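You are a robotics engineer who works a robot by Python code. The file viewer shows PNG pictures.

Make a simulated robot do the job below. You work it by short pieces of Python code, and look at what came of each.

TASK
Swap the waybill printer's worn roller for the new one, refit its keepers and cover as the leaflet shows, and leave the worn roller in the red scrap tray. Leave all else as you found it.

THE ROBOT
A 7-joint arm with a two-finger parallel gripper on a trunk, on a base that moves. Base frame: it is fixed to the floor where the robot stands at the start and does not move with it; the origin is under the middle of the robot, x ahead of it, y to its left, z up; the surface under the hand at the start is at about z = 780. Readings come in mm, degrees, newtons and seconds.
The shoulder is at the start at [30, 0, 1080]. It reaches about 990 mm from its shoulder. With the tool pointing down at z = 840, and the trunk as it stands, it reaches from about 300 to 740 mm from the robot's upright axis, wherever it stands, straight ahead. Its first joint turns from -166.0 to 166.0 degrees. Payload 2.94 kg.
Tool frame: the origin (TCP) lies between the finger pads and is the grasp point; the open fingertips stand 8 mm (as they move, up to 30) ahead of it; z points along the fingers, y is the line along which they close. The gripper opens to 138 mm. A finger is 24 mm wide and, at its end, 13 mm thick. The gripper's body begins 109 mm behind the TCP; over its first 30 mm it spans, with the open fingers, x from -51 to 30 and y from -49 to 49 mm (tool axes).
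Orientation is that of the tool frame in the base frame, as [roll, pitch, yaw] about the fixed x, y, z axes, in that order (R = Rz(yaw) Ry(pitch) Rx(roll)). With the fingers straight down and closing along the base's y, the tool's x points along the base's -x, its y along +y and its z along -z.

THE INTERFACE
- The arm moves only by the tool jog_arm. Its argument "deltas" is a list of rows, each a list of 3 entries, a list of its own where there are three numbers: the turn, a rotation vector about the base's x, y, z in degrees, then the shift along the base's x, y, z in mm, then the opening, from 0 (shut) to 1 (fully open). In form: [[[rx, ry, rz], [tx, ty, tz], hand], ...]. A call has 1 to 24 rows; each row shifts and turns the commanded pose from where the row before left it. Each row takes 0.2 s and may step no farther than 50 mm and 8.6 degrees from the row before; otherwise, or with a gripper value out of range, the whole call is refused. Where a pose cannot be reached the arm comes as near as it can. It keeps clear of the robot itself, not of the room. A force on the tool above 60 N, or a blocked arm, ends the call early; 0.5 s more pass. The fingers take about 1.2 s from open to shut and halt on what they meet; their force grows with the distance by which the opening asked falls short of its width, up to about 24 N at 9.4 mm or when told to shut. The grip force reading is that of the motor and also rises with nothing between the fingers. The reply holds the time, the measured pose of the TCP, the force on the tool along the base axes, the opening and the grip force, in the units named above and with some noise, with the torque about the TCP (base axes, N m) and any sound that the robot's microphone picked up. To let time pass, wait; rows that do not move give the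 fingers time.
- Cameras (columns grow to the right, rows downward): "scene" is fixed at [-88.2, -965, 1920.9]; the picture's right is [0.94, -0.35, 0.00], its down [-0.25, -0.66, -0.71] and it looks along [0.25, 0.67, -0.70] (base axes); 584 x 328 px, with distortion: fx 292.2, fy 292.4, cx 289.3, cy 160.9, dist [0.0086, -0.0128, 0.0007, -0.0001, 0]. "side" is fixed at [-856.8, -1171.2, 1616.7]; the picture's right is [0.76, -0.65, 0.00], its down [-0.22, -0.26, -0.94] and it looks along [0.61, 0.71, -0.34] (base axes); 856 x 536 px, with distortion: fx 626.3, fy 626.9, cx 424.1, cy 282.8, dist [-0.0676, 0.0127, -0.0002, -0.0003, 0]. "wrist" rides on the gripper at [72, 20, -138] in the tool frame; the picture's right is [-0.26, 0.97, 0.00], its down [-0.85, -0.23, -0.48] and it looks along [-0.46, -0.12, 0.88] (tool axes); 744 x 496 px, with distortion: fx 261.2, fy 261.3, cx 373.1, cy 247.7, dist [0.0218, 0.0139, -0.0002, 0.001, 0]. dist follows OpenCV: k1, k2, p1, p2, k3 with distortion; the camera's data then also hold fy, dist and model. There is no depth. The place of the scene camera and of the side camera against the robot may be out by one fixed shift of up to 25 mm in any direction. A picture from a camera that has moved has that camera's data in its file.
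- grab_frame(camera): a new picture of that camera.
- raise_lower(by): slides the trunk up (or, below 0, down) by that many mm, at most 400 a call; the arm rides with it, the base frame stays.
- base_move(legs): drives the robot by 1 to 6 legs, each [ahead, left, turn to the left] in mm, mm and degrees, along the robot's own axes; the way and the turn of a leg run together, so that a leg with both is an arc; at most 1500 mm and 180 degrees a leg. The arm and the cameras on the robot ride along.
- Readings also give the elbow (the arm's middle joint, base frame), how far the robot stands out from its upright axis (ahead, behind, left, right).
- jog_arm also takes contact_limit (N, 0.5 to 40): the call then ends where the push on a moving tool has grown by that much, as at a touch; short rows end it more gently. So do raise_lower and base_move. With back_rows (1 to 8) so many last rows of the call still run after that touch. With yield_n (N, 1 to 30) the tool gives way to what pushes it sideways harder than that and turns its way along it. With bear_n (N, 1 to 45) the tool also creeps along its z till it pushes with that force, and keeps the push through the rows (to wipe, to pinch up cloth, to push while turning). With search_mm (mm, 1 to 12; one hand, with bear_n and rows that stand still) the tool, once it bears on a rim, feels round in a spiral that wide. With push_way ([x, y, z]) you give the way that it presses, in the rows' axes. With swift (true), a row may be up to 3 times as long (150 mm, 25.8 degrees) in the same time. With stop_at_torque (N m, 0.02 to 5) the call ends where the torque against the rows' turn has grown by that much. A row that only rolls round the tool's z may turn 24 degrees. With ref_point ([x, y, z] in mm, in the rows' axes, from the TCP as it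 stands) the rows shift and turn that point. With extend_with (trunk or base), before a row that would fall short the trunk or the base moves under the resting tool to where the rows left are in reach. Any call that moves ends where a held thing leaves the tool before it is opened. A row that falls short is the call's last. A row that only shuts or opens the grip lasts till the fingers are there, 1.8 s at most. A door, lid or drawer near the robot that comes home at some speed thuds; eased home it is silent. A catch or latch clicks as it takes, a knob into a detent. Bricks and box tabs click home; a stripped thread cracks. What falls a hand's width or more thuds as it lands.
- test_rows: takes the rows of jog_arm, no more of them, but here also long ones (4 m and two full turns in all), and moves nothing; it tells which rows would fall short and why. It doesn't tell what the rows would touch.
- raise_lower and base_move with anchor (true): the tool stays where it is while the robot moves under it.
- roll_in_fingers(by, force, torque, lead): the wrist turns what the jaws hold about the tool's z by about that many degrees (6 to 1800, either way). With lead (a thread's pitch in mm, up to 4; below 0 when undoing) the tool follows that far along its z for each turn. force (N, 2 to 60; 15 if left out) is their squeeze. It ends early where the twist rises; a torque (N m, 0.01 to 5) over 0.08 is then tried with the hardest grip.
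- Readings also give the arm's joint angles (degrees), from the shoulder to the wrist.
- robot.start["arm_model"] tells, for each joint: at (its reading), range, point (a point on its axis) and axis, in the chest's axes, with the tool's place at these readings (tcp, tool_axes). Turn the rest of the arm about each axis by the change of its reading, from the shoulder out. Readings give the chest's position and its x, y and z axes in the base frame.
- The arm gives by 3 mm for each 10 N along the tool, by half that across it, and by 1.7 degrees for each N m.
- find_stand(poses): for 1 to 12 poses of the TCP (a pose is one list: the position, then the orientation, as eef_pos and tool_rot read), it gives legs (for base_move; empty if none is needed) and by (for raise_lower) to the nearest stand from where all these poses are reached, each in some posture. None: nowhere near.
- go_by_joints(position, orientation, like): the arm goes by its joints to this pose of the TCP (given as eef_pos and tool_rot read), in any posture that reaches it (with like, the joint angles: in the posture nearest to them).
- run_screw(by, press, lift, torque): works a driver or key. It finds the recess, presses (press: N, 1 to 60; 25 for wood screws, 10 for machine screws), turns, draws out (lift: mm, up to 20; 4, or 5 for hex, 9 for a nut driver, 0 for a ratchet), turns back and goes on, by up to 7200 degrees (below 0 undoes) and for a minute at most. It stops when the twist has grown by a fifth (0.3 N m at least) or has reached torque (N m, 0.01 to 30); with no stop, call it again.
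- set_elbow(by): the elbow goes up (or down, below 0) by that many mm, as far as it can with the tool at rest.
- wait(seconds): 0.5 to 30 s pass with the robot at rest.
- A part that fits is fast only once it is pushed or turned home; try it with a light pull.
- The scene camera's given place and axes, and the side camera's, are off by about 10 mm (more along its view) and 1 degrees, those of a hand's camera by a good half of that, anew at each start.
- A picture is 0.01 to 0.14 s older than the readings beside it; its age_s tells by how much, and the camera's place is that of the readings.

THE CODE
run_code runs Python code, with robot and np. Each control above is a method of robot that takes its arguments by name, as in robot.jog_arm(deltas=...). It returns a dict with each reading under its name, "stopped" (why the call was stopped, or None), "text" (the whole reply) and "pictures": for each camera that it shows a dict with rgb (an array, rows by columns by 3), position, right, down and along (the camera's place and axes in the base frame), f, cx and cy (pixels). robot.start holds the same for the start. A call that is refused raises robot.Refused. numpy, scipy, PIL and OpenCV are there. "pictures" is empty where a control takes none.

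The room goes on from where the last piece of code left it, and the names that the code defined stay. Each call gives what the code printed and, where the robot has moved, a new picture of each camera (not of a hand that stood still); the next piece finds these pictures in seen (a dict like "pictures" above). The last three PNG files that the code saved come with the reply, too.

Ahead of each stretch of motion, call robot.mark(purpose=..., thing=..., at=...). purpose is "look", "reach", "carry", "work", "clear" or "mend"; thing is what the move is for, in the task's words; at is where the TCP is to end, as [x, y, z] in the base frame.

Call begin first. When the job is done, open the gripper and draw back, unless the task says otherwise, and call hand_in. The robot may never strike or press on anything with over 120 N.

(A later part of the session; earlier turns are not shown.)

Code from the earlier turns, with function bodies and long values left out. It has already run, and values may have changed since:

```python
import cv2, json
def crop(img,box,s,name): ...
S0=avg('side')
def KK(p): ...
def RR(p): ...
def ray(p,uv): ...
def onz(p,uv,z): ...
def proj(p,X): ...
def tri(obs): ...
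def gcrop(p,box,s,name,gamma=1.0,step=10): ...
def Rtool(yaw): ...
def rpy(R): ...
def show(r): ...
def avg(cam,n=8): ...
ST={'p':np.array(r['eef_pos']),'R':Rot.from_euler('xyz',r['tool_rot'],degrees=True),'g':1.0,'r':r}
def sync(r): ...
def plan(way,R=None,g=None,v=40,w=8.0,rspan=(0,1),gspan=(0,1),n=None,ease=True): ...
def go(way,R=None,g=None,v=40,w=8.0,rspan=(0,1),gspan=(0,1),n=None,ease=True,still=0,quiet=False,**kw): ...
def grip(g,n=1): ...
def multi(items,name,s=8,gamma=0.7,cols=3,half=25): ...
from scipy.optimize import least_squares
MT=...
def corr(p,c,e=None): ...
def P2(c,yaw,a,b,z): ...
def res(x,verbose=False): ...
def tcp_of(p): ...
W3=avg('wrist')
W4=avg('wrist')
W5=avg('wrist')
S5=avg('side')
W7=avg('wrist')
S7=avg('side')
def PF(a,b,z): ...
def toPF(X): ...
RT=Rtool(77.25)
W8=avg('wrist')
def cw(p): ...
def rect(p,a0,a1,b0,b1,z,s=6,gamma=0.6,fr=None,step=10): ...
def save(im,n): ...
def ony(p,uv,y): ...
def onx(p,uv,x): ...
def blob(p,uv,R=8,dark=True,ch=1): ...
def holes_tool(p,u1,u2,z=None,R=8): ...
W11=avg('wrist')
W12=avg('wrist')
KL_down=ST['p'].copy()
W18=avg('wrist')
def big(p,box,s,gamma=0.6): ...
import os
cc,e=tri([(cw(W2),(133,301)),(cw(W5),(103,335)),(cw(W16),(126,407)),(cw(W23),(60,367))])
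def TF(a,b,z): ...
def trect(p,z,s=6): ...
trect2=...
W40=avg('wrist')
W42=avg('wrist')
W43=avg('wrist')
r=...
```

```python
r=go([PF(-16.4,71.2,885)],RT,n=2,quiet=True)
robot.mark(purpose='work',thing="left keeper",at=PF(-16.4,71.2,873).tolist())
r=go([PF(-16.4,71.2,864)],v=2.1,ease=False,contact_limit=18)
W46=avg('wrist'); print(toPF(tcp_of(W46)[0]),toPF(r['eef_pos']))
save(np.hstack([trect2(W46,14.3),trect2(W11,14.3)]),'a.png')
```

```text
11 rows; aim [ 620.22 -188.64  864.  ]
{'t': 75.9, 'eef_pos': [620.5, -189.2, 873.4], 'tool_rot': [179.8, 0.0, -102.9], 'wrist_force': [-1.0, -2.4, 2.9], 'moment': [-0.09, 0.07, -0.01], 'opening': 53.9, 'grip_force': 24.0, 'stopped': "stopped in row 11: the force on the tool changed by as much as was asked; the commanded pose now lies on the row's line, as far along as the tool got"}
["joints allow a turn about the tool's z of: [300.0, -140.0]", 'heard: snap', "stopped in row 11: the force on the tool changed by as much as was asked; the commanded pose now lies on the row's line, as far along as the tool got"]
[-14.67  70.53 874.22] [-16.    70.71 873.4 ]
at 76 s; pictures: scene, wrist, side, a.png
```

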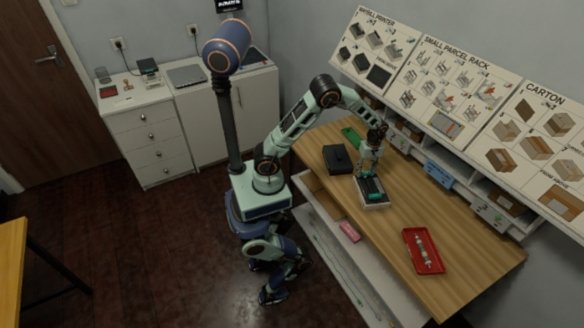

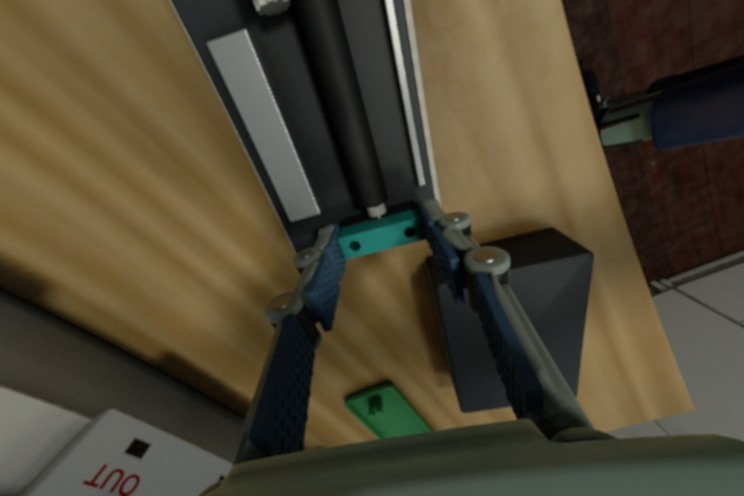

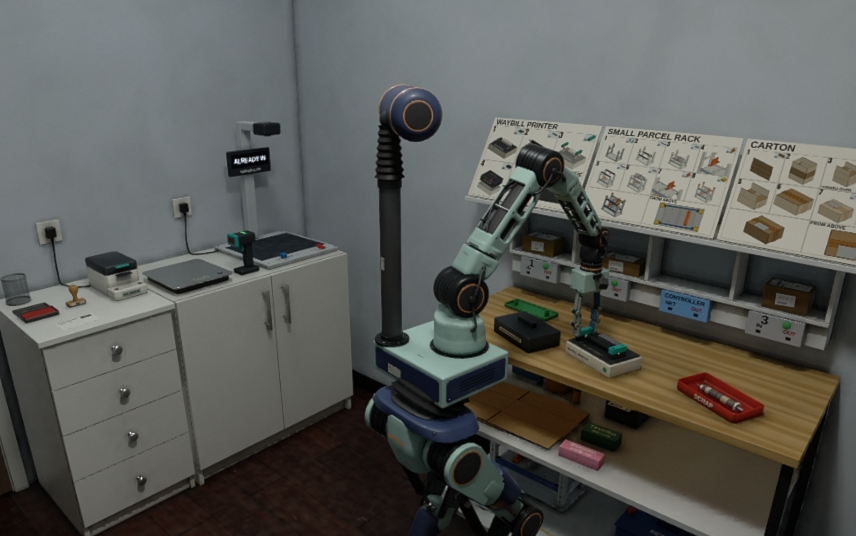

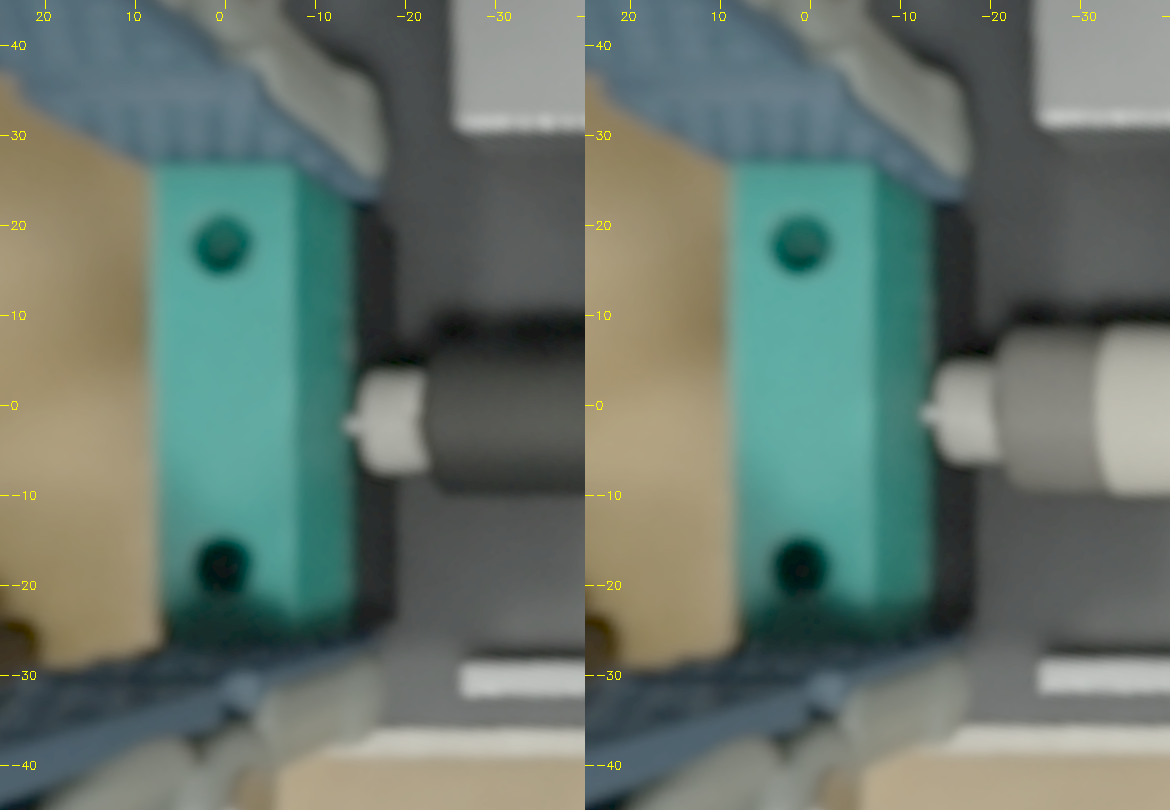

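```python
ST['p']=PF(-16.4,71.2,873.3); ST['R']=RT
robot.mark(purpose='clear',thing="left keeper",at=PF(-16.4,76,895).tolist())
r=grip(68)
W47=avg('wrist')
robot.mark(purpose='reach',thing="printer's cover",at=[569.5,-9,861])
r=go([PF(-16.6,77,896),[592,-80,906],[569.5,-9,888]],RT,34,v=42,gspan=(0.35,0.95))
W48=avg('wrist'); print(tcp_of(W48)[0],r['eef_pos'])
S48=avg('side')
save(np.hstack([big(S48,(555,310,655,385),6),big(S7,(555,310,655,385),6)]),'a.png'); os.remove('t.png')
def edge_line(p,u0,u1,n=25,w=5):
    g=cv2.GaussianBlur(p['rgb'].astype(np.float32),(0,0),0.6); u0,u1=np.array(u0,float),np.array(u1,float)
    d=(u1-u0)/np.linalg.norm(u1-u0); nn=np.array([-d[1],d[0]]); out=[]
    from scipy.ndimage import map_coordinates
    ts=np.arange(-w,w+.01,0.1)
    for t in np.linspace(0,1,n):
        P=u0+t*(u1-u0)+ts[:,None]*nn
        v=map_coordinates(g[...,0],[P[:,1],P[:,0]],order=3); gr=np.abs(np.gradient(v)); gr=np.clip(gr-0.5*gr.max(),0,None)
        out.append((P*gr[:,None]).sum(0)/gr.sum())
    return np.array(out)
def cover_in_tool(p,z):
    # edges of the cover's top: near end, back side, front side
    M=cw(MT); res=[]
    for A,B in (([92,-50,z],[92,50,z]),([85,-61,z],[20,-61,z]),([85,61,z],[20,61,z])):
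        u=proj(M,[A,B]); E=edge_line(p,u[0],u[1],w=7); X=np.array([onz(M,e,z) for e in E]); res.append(X)
    x=res[0][:,0].mean(); yb=res[1][:,1].mean(); yf=res[2][:,1].mean()
    ang=[np.degrees(np.polyfit(res[0][:,1],res[0][:,0],1)[0]),-np.degrees(np.polyfit(res[1][:,0],res[1][:,1],1)[0]),-np.degrees(np.polyfit(res[2][:,0],res[2][:,1],1)[0])]
    return np.array([x,(yb+yf)/2,yf-yb,*ang])
for nm,p,z in (('W3',W3,33.5),('W4',W4,33.5),('W5',W5,33.5),('W7',W7,33.5),('W8',W8,33.5),('W48',W48,60),('W48',W48,61.5)): print(nm,cover_in_tool(p,z))
```

```text
{'t': 76.4, 'eef_pos': [621.1, -186.6, 871.7], 'tool_rot': [179.8, -0.1, -102.9], 'wrist_force': [0.5, 0.3, -0.9], 'moment': [0.02, 0.0, 0.0], 'opening': 68.4, 'grip_force': 0.1, 'stopped': None}
8 rows; aim [569.5  -9.  888. ]
{'t': 78.5, 'eef_pos': [569.9, -8.6, 886.4], 'tool_rot': [-180.0, -0.5, -102.7], 'wrist_force': [0.5, 0.2, -0.9], 'moment': [0.0, -0.01, 0.03], 'opening': 34.0, 'grip_force': 0.0, 'stopped': None}
["joints allow a turn about the tool's z of: [280.0, -160.0]"]
[569.87  -8.42 887.13] [569.9, -8.6, 886.4]
W3 [ 94.76  -1.26 123.44  -0.08  -0.07  -0.06]
W4 [ 94.74  -0.21 123.32  -0.06  -0.15  -0.05]
W5 [ 94.74  -0.2  123.28  -0.06  -0.02  -0.03]
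W7 [ 94.77  -0.17 123.21  -0.06   0.03  -0.11]
W8 [ 94.74  -0.21 123.25  -0.06   0.01  -0.1 ]
W48 [ 94.31   0.68 122.95  -0.02  -0.31  -0.04]
W48 [ 94.5    0.58 123.91  -0.03  -0.31  -0.05]
at 78 s; pictures: scene, wrist, side, a.png
```

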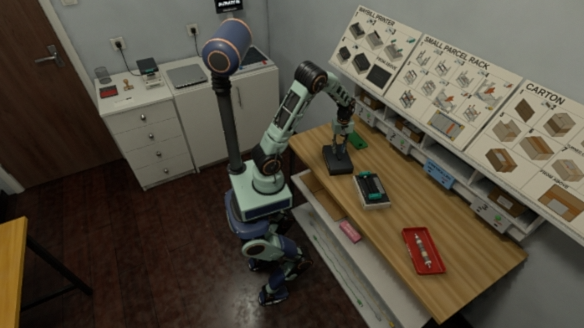

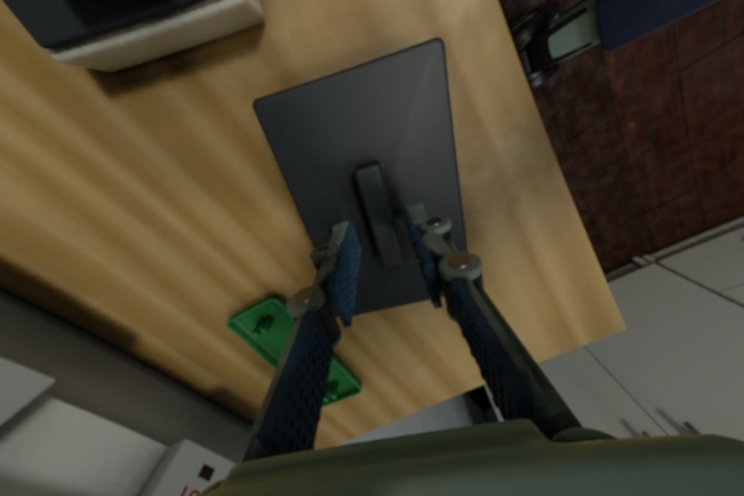

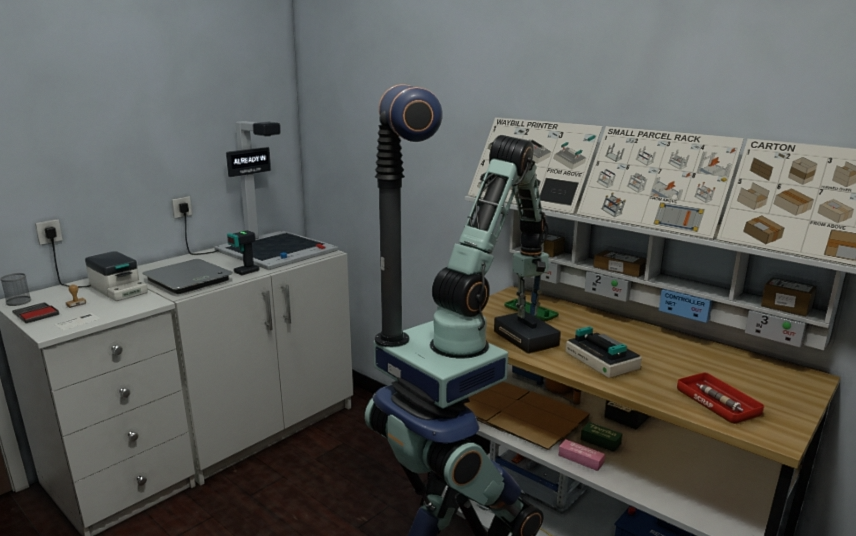

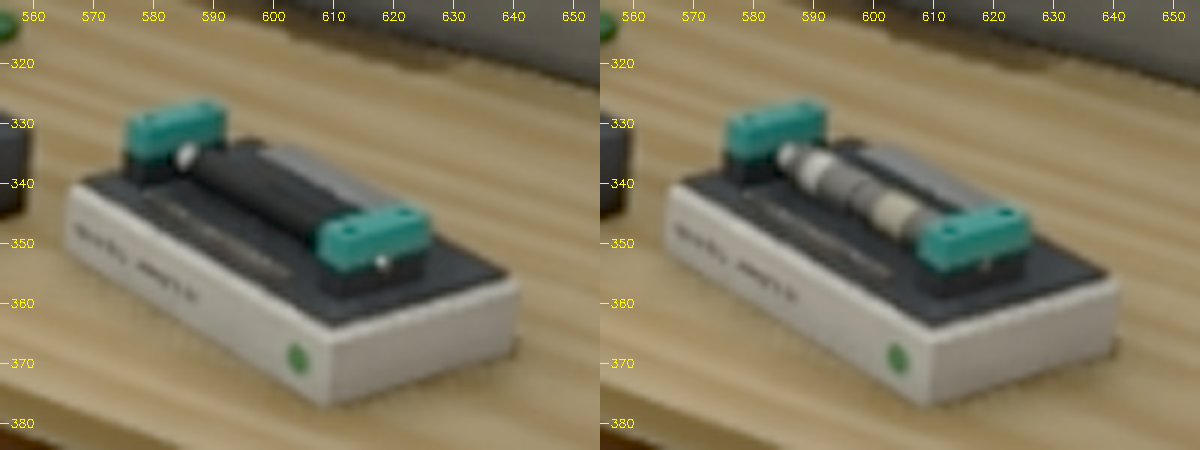

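```python
Rm=RT.as_matrix()
r=go([ST['p']+Rm@np.array([-0.3,0.7,26.5])],RT,30,v=14)
W49=avg('wrist'); print(cover_in_tool(W49,33.5))
r=grip(0)
W50=avg('wrist'); print(cover_in_tool(W50,33.5),tcp_of(W50)[0])
if 15<r['opening']<21:
    robot.mark(purpose='carry',thing="printer's cover",at=[620.3,-260.5,900])
    r=go([[569.5,-11,905],[580,-65,955],[613,-225,968],[620.3,-260,950],[620.3,-260.5,914]],RT,v=42)
    W51=avg('wrist'); print(cover_in_tool(W51,33.5),tcp_of(W51)[0])
    S51=avg('side')
    save(np.hstack([big(S51,(555,300,655,385),6),big(S5,(555,300,655,385),6)]),'a.png'); os.remove('t.png')
```

```text
2 rows; aim [568.88  -8.55 861.5 ]
{'t': 79.4, 'eef_pos': [569.4, -7.6, 859.8], 'tool_rot': [-180.0, 0.1, -102.6], 'wrist_force': [0.3, 0.2, 0.6], 'moment': [0.03, -0.01, -0.01], 'opening': 29.8, 'grip_force': 0.1, 'stopped': None}
["joints allow a turn about the tool's z of: [280.0, -160.0]"]
[ 94.89   0.65 123.19  -0.55   0.06  -0.21]
{'t': 80.6, 'eef_pos': [569.4, -7.6, 859.7], 'tool_rot': [-180.0, 0.1, -102.6], 'wrist_force': [-0.5, -0.1, 0.0], 'moment': [0.02, -0.01, -0.03], 'opening': 18.3, 'grip_force': 24.2, 'stopped': None}
[ 94.9   -0.06 123.24  -0.51   0.07  -0.21] [570.45  -7.87 860.29]
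11 rows; aim [ 620.3 -260.5  914. ]
{'t': 83.3, 'eef_pos': [620.0, -260.0, 911.6], 'tool_rot': [179.9, -0.1, -102.6], 'wrist_force': [-0.4, -0.1, -1.6], 'moment': [-0.03, 0.0, -0.01], 'opening': 18.3, 'grip_force': 23.5, 'stopped': None}
["joints allow a turn about the tool's z of: [310.0, -130.0]"]
[ 94.96  -0.11 123.35  -0.36  -0.03  -0.15] [ 619.72 -260.4   913.18]
at 83 s; pictures: scene, wrist, side, a.png
```

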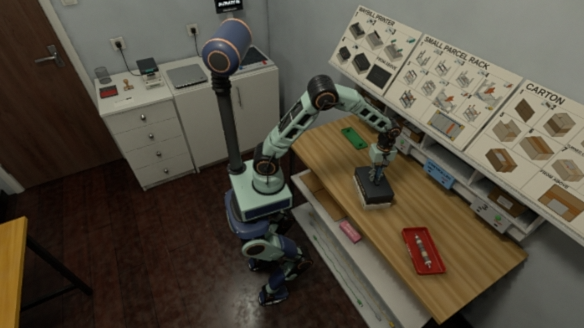

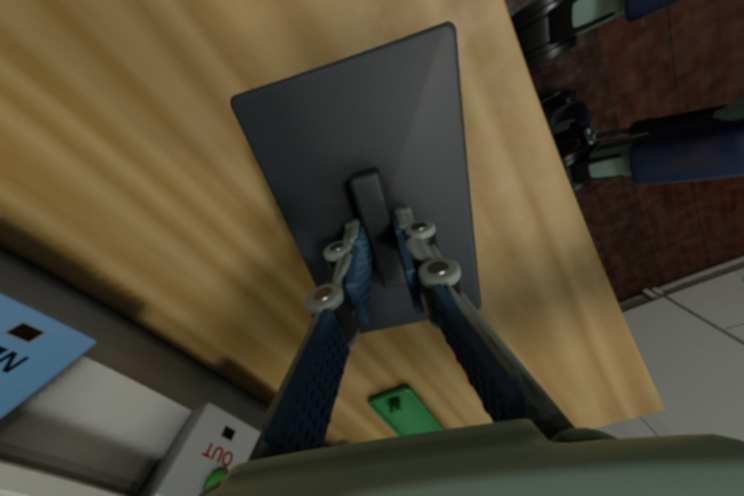

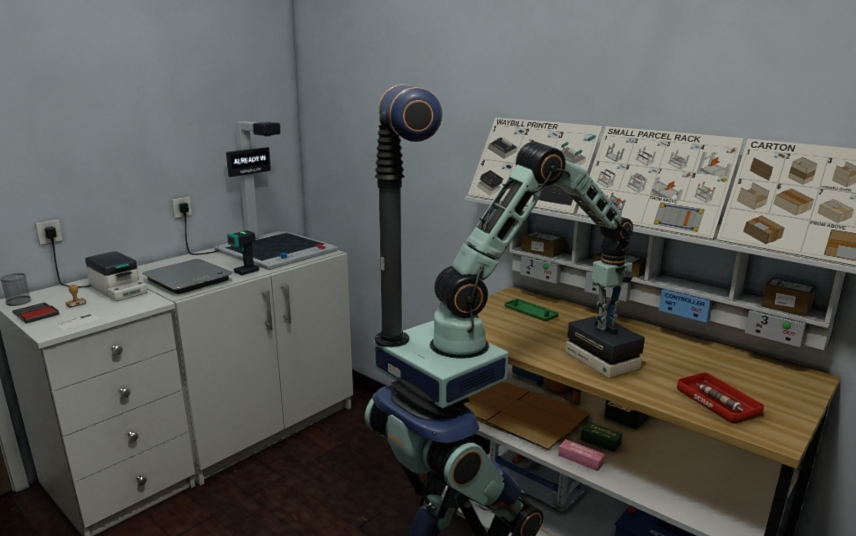

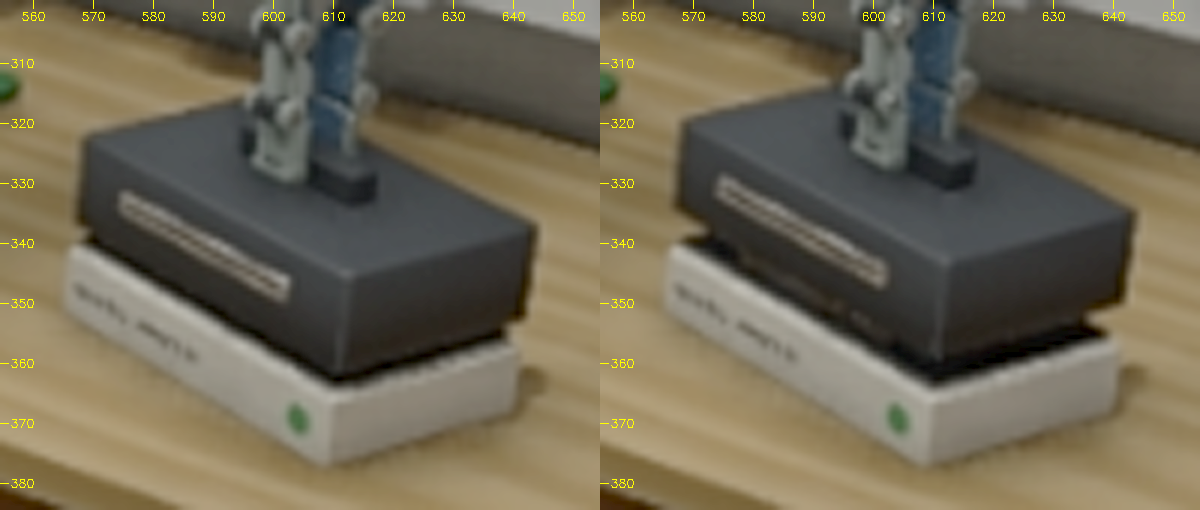

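```python
from scipy.ndimage import map_coordinates
V3=cw(W3)
def feat(p):
    g=cv2.cvtColor(p['rgb'],cv2.COLOR_RGB2GRAY).astype(np.float32); g=np.log(g+10)
    return cv2.GaussianBlur(g,(0,0),1.0)-cv2.GaussianBlur(g,(0,0),4)
mask=np.zeros((496,744),np.uint8)
for poly in ([(15,25),(420,15),(215,85),(270,240),(250,340),(15,170)],[(475,15),(520,15),(690,425),(590,430),(500,300)],[(365,380),(440,380),(445,420),(365,430)]):
    cv2.fillPoly(mask,[np.array(poly)],1)
mask[395:,385:425]=0
vv,uu=np.nonzero(mask[::2,::2]); U=np.c_[uu*2,vv*2].astype(float)
n=cv2.undistortPoints(U[:,None],KK(V3),np.array(V3['dist']))[:,0]; D=np.c_[n,np.ones(len(n))]@RR(V3)
X=V3['position']+D*((780-V3['position'][2])/D[:,2])[:,None]
# add the rack's boxes (front plane of the controller)
m2=np.zeros((496,744),np.uint8); cv2.fillPoly(m2,[np.array([(0,312),(90,350),(10,425)])],1); cv2.fillPoly(m2,[np.array([(190,408),(235,432),(215,475),(165,470)])],1)
vv,uu=np.nonzero(m2[::2,::2]); U2=np.c_[uu*2,vv*2].astype(float)
n=cv2.undistortPoints(U2[:,None],KK(V3),np.array(V3['dist']))[:,0]; D=np.c_[n,np.ones(len(n))]@RR(V3); nn=np.array([0.99,0.142,0])
X2=V3['position']+D*(((cc-V3['position'])@nn)/(D@nn))[:,None]
X=np.r_[X,X2];U=np.r_[U,U2]
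f3=map_coordinates(feat(W3),[U[:,1],U[:,0]],order=1)
def align(p):
    F=feat(p); V=cw(p)
    def f(e):
        uv=proj(corr(V,np.zeros(6),e),X); return np.r_[(map_coordinates(F,[uv[:,1],uv[:,0]],order=1,mode='nearest')-f3)/0.01,e[3:]/0.05]
    s=least_squares(f,np.zeros(6)+1e-3,loss='soft_l1',diff_step=None,x_scale=[1,1,1,.2,.2,.2])
    q=corr(p,np.zeros(6),s.x); t,R=tcp_of(q)
    return toPF(t)-toPF(tcp_of(W3)[0]),(R*tcp_of(W3)[1].inv()).as_rotvec(degrees=True)
for nm,p in (('W4',W4),('W5',W5),('W51',W51)): print(nm,*align(p))
```

```text
W4 [ 0.18 -0.02  0.16] [-0.01 -0.03 -0.  ]
W5 [ 0.13 -0.11 20.37] [-0.07 -0.08  0.01]
W51 [ 0.68 -0.81 12.44] [-0.16 -0.18  0.11]
at 83 s; pictures: none, as the robot has not moved
```

```python
p0=toPF(ST['p']); 
r=go([PF(p0[0]+0.1,p0[1]+1.0,909)],RT,n=1,quiet=True)
robot.mark(purpose='work',thing="printer's cover",at=PF(p0[0]+0.1,p0[1]+1.0,900).tolist())
r=go([PF(p0[0]+0.1,p0[1]+1.0,892)],v=2,ease=False,contact_limit=14)
W52=avg('wrist'); print(align(W52),cover_in_tool(W52,33.5))
S52=avg('side')
save(np.hstack([big(S52,(555,300,655,385),6),big(S0,(555,300,655,385),6)]),'a.png'); os.remove('t.png')
```

```text
9 rows; aim [ 620.62 -259.55  892.  ]
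{'t': 86.0, 'eef_pos': [621.6, -258.8, 899.6], 'tool_rot': [180.0, 0.1, -102.6], 'wrist_force': [0.0, -0.6, -0.4], 'moment': [-0.01, 0.0, -0.01], 'opening': 18.3, 'grip_force': 23.6, 'stopped': "stopped in row 9: the force on the tool changed by as much as was asked; the commanded pose now lies on the row's line, as far along as the tool got"}
["joints allow a turn about the tool's z of: [310.0, -130.0]", "stopped in row 9: the force on the tool changed by as much as was asked; the commanded pose now lies on the row's line, as far along as the tool got"]
(array([1.55, 0.43, 0.2 ]), array([-0.07, -0.21, -0.03])) [ 94.95  -0.18 123.25  -0.33  -0.04  -0.02]
at 86 s; pictures: scene, wrist, side, a.png
```

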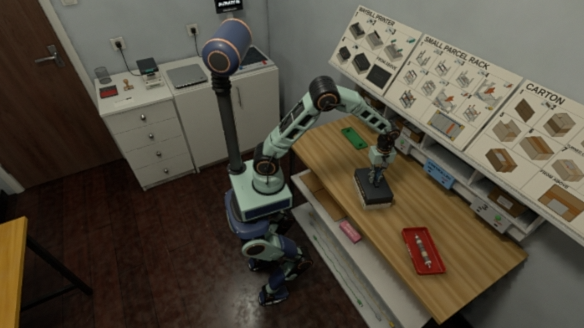

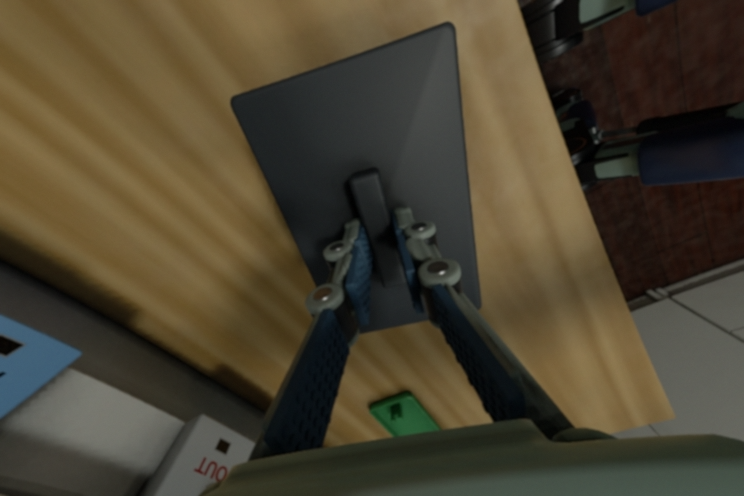

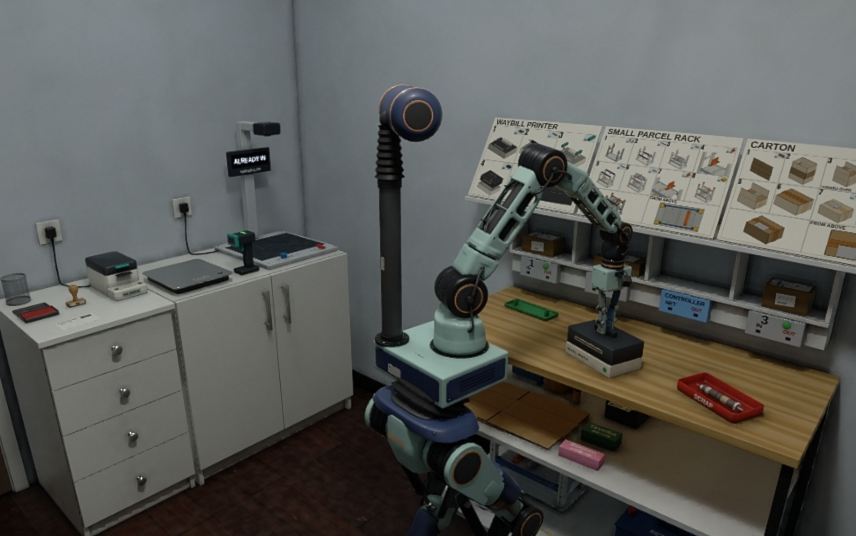

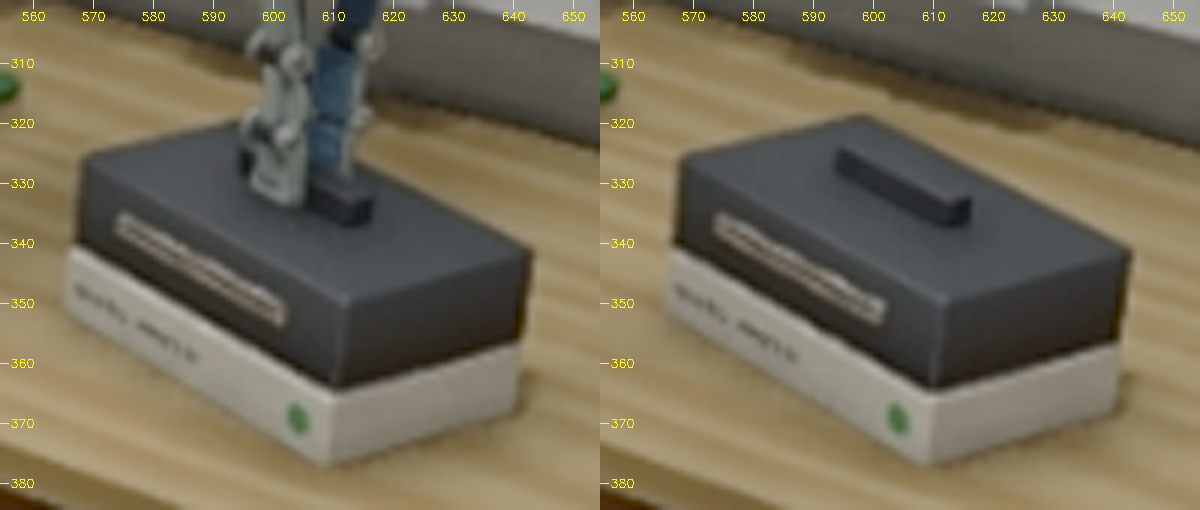

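```python
ST['p']=PF(p0[0]+0.1,p0[1]+1.0,900); ST['R']=RT
robot.mark(purpose='clear',thing="printer's cover",at=[565,-255,985])
r=grip(38); print(r['text'][-200:])
r=go([ST['p']+[-1,0,35],[600,-258,972],[565,-255,985]],RT,138,v=30,gspan=(0.15,1),still=1)
W53=avg('wrist'); S53=avg('side'); C53=avg('scene')
save(np.vstack([big(S53,(490,280,790,440),4,0.8),big(S0,(490,280,790,440),4,0.8)]),'a.png'); os.remove('t.png')
V=cw(W53); save(rect(V,-80,80,-115,115,866.7,s=5),'b.png')
```

```text
{'t': 86.7, 'eef_pos': [619.6, -259.7, 899.0], 'tool_rot': [180.0, 0.1, -102.6], 'wrist_force': [0.1, -0.4, 0.5], 'moment': [-0.01, 0.02, -0.01], 'opening': 37.2, 'grip_force': 0.1, 'stopped': None}
obot x, y, heading: [115.3, -149.0, -0.1]
stands out: [558.0, 283.0, 283.0, 283.0]
chest position: [114.8, -146.0, 1080.8]
chest axes: [[1.0, 0.0017, 0.0001], [-0.0017, 1.0, 0.0], [-0.0001, 0.0, 1.0]]
6 rows; aim [ 565. -255.  985.]
{'t': 88.3, 'eef_pos': [564.5, -254.2, 985.1], 'tool_rot': [180.0, 0.1, -102.6], 'wrist_force': [0.4, 0.3, -0.4], 'moment': [-0.02, 0.0, 0.0], 'opening': 138.1, 'grip_force': 0.1, 'stopped': None}
["joints allow a turn about the tool's z of: [270.0, -90.0]"]
at 88 s; pictures: scene, wrist, side, a.png, b.png
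```

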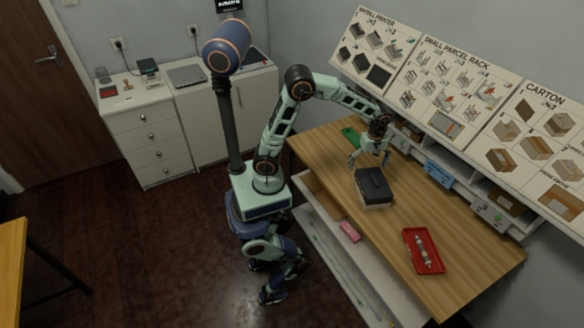

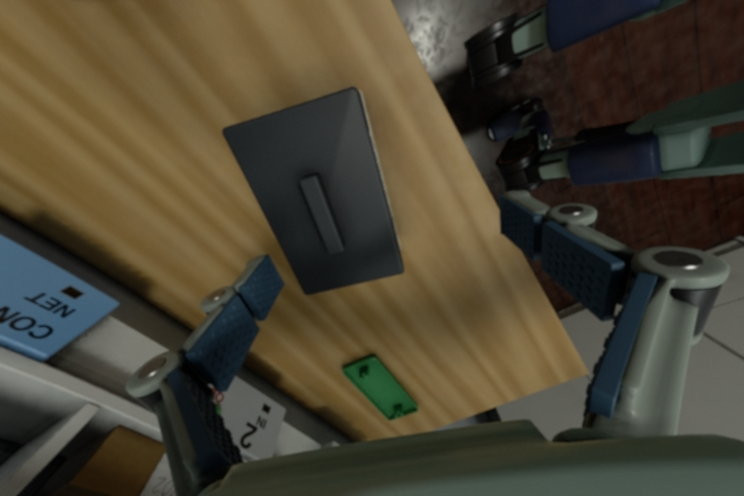

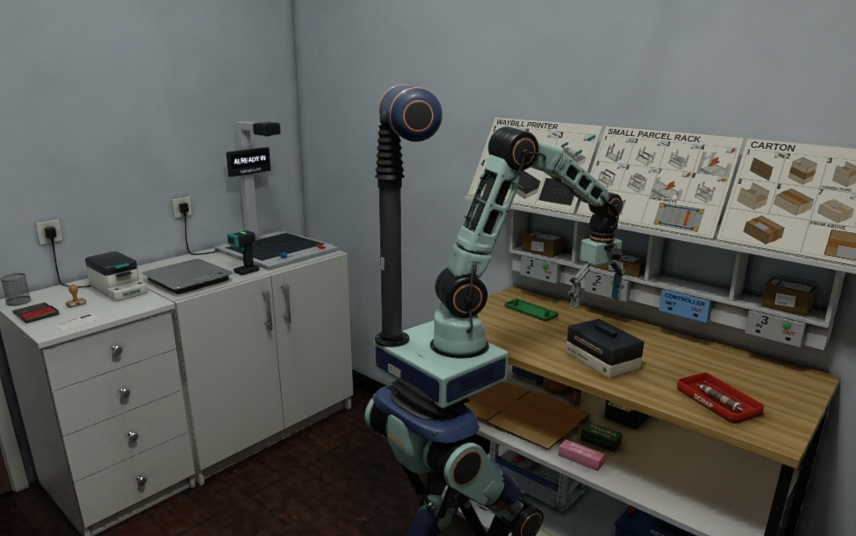

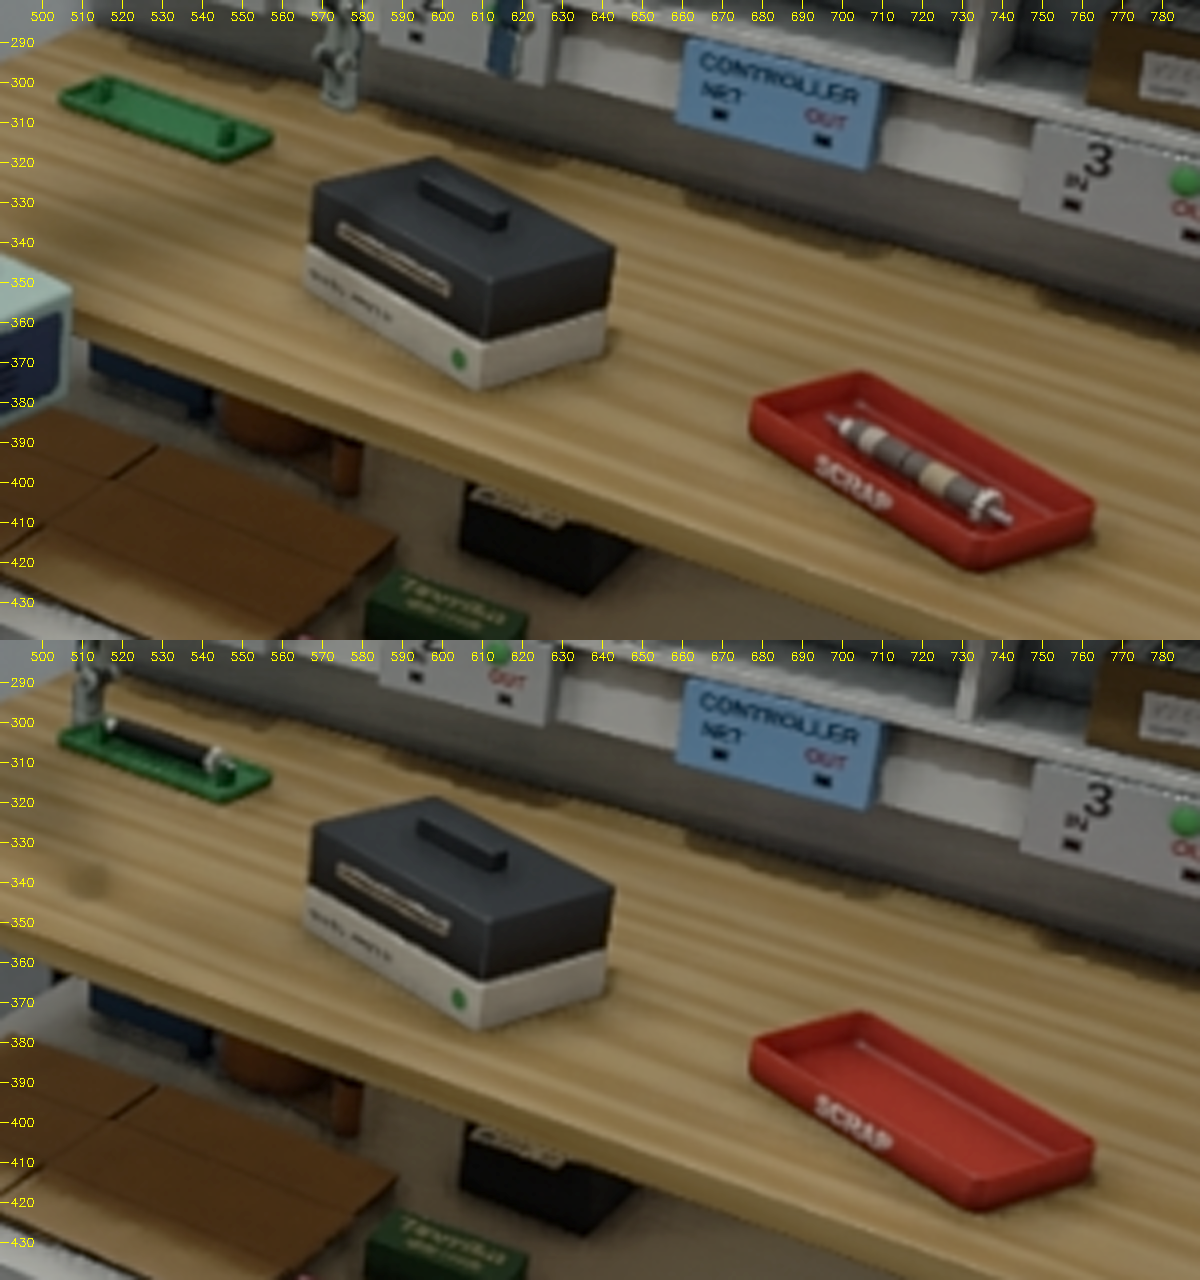

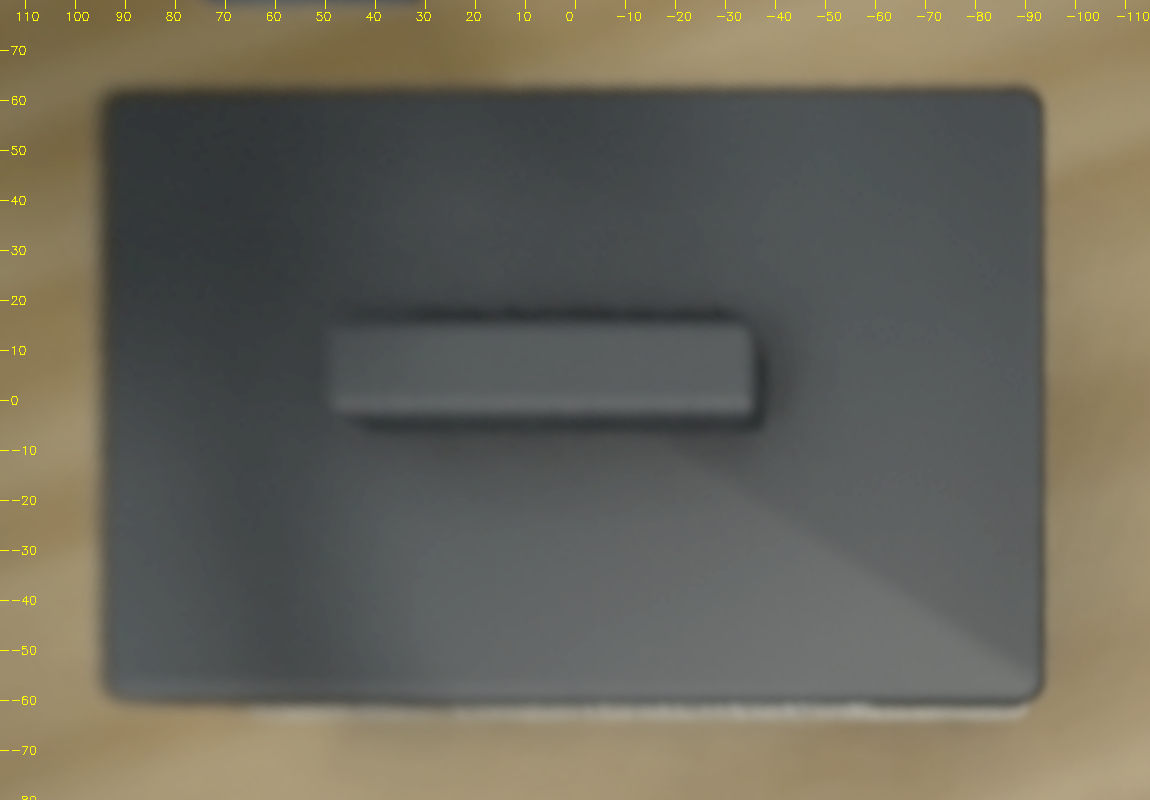

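Request:
hand_in()

```text
Handed in.
```

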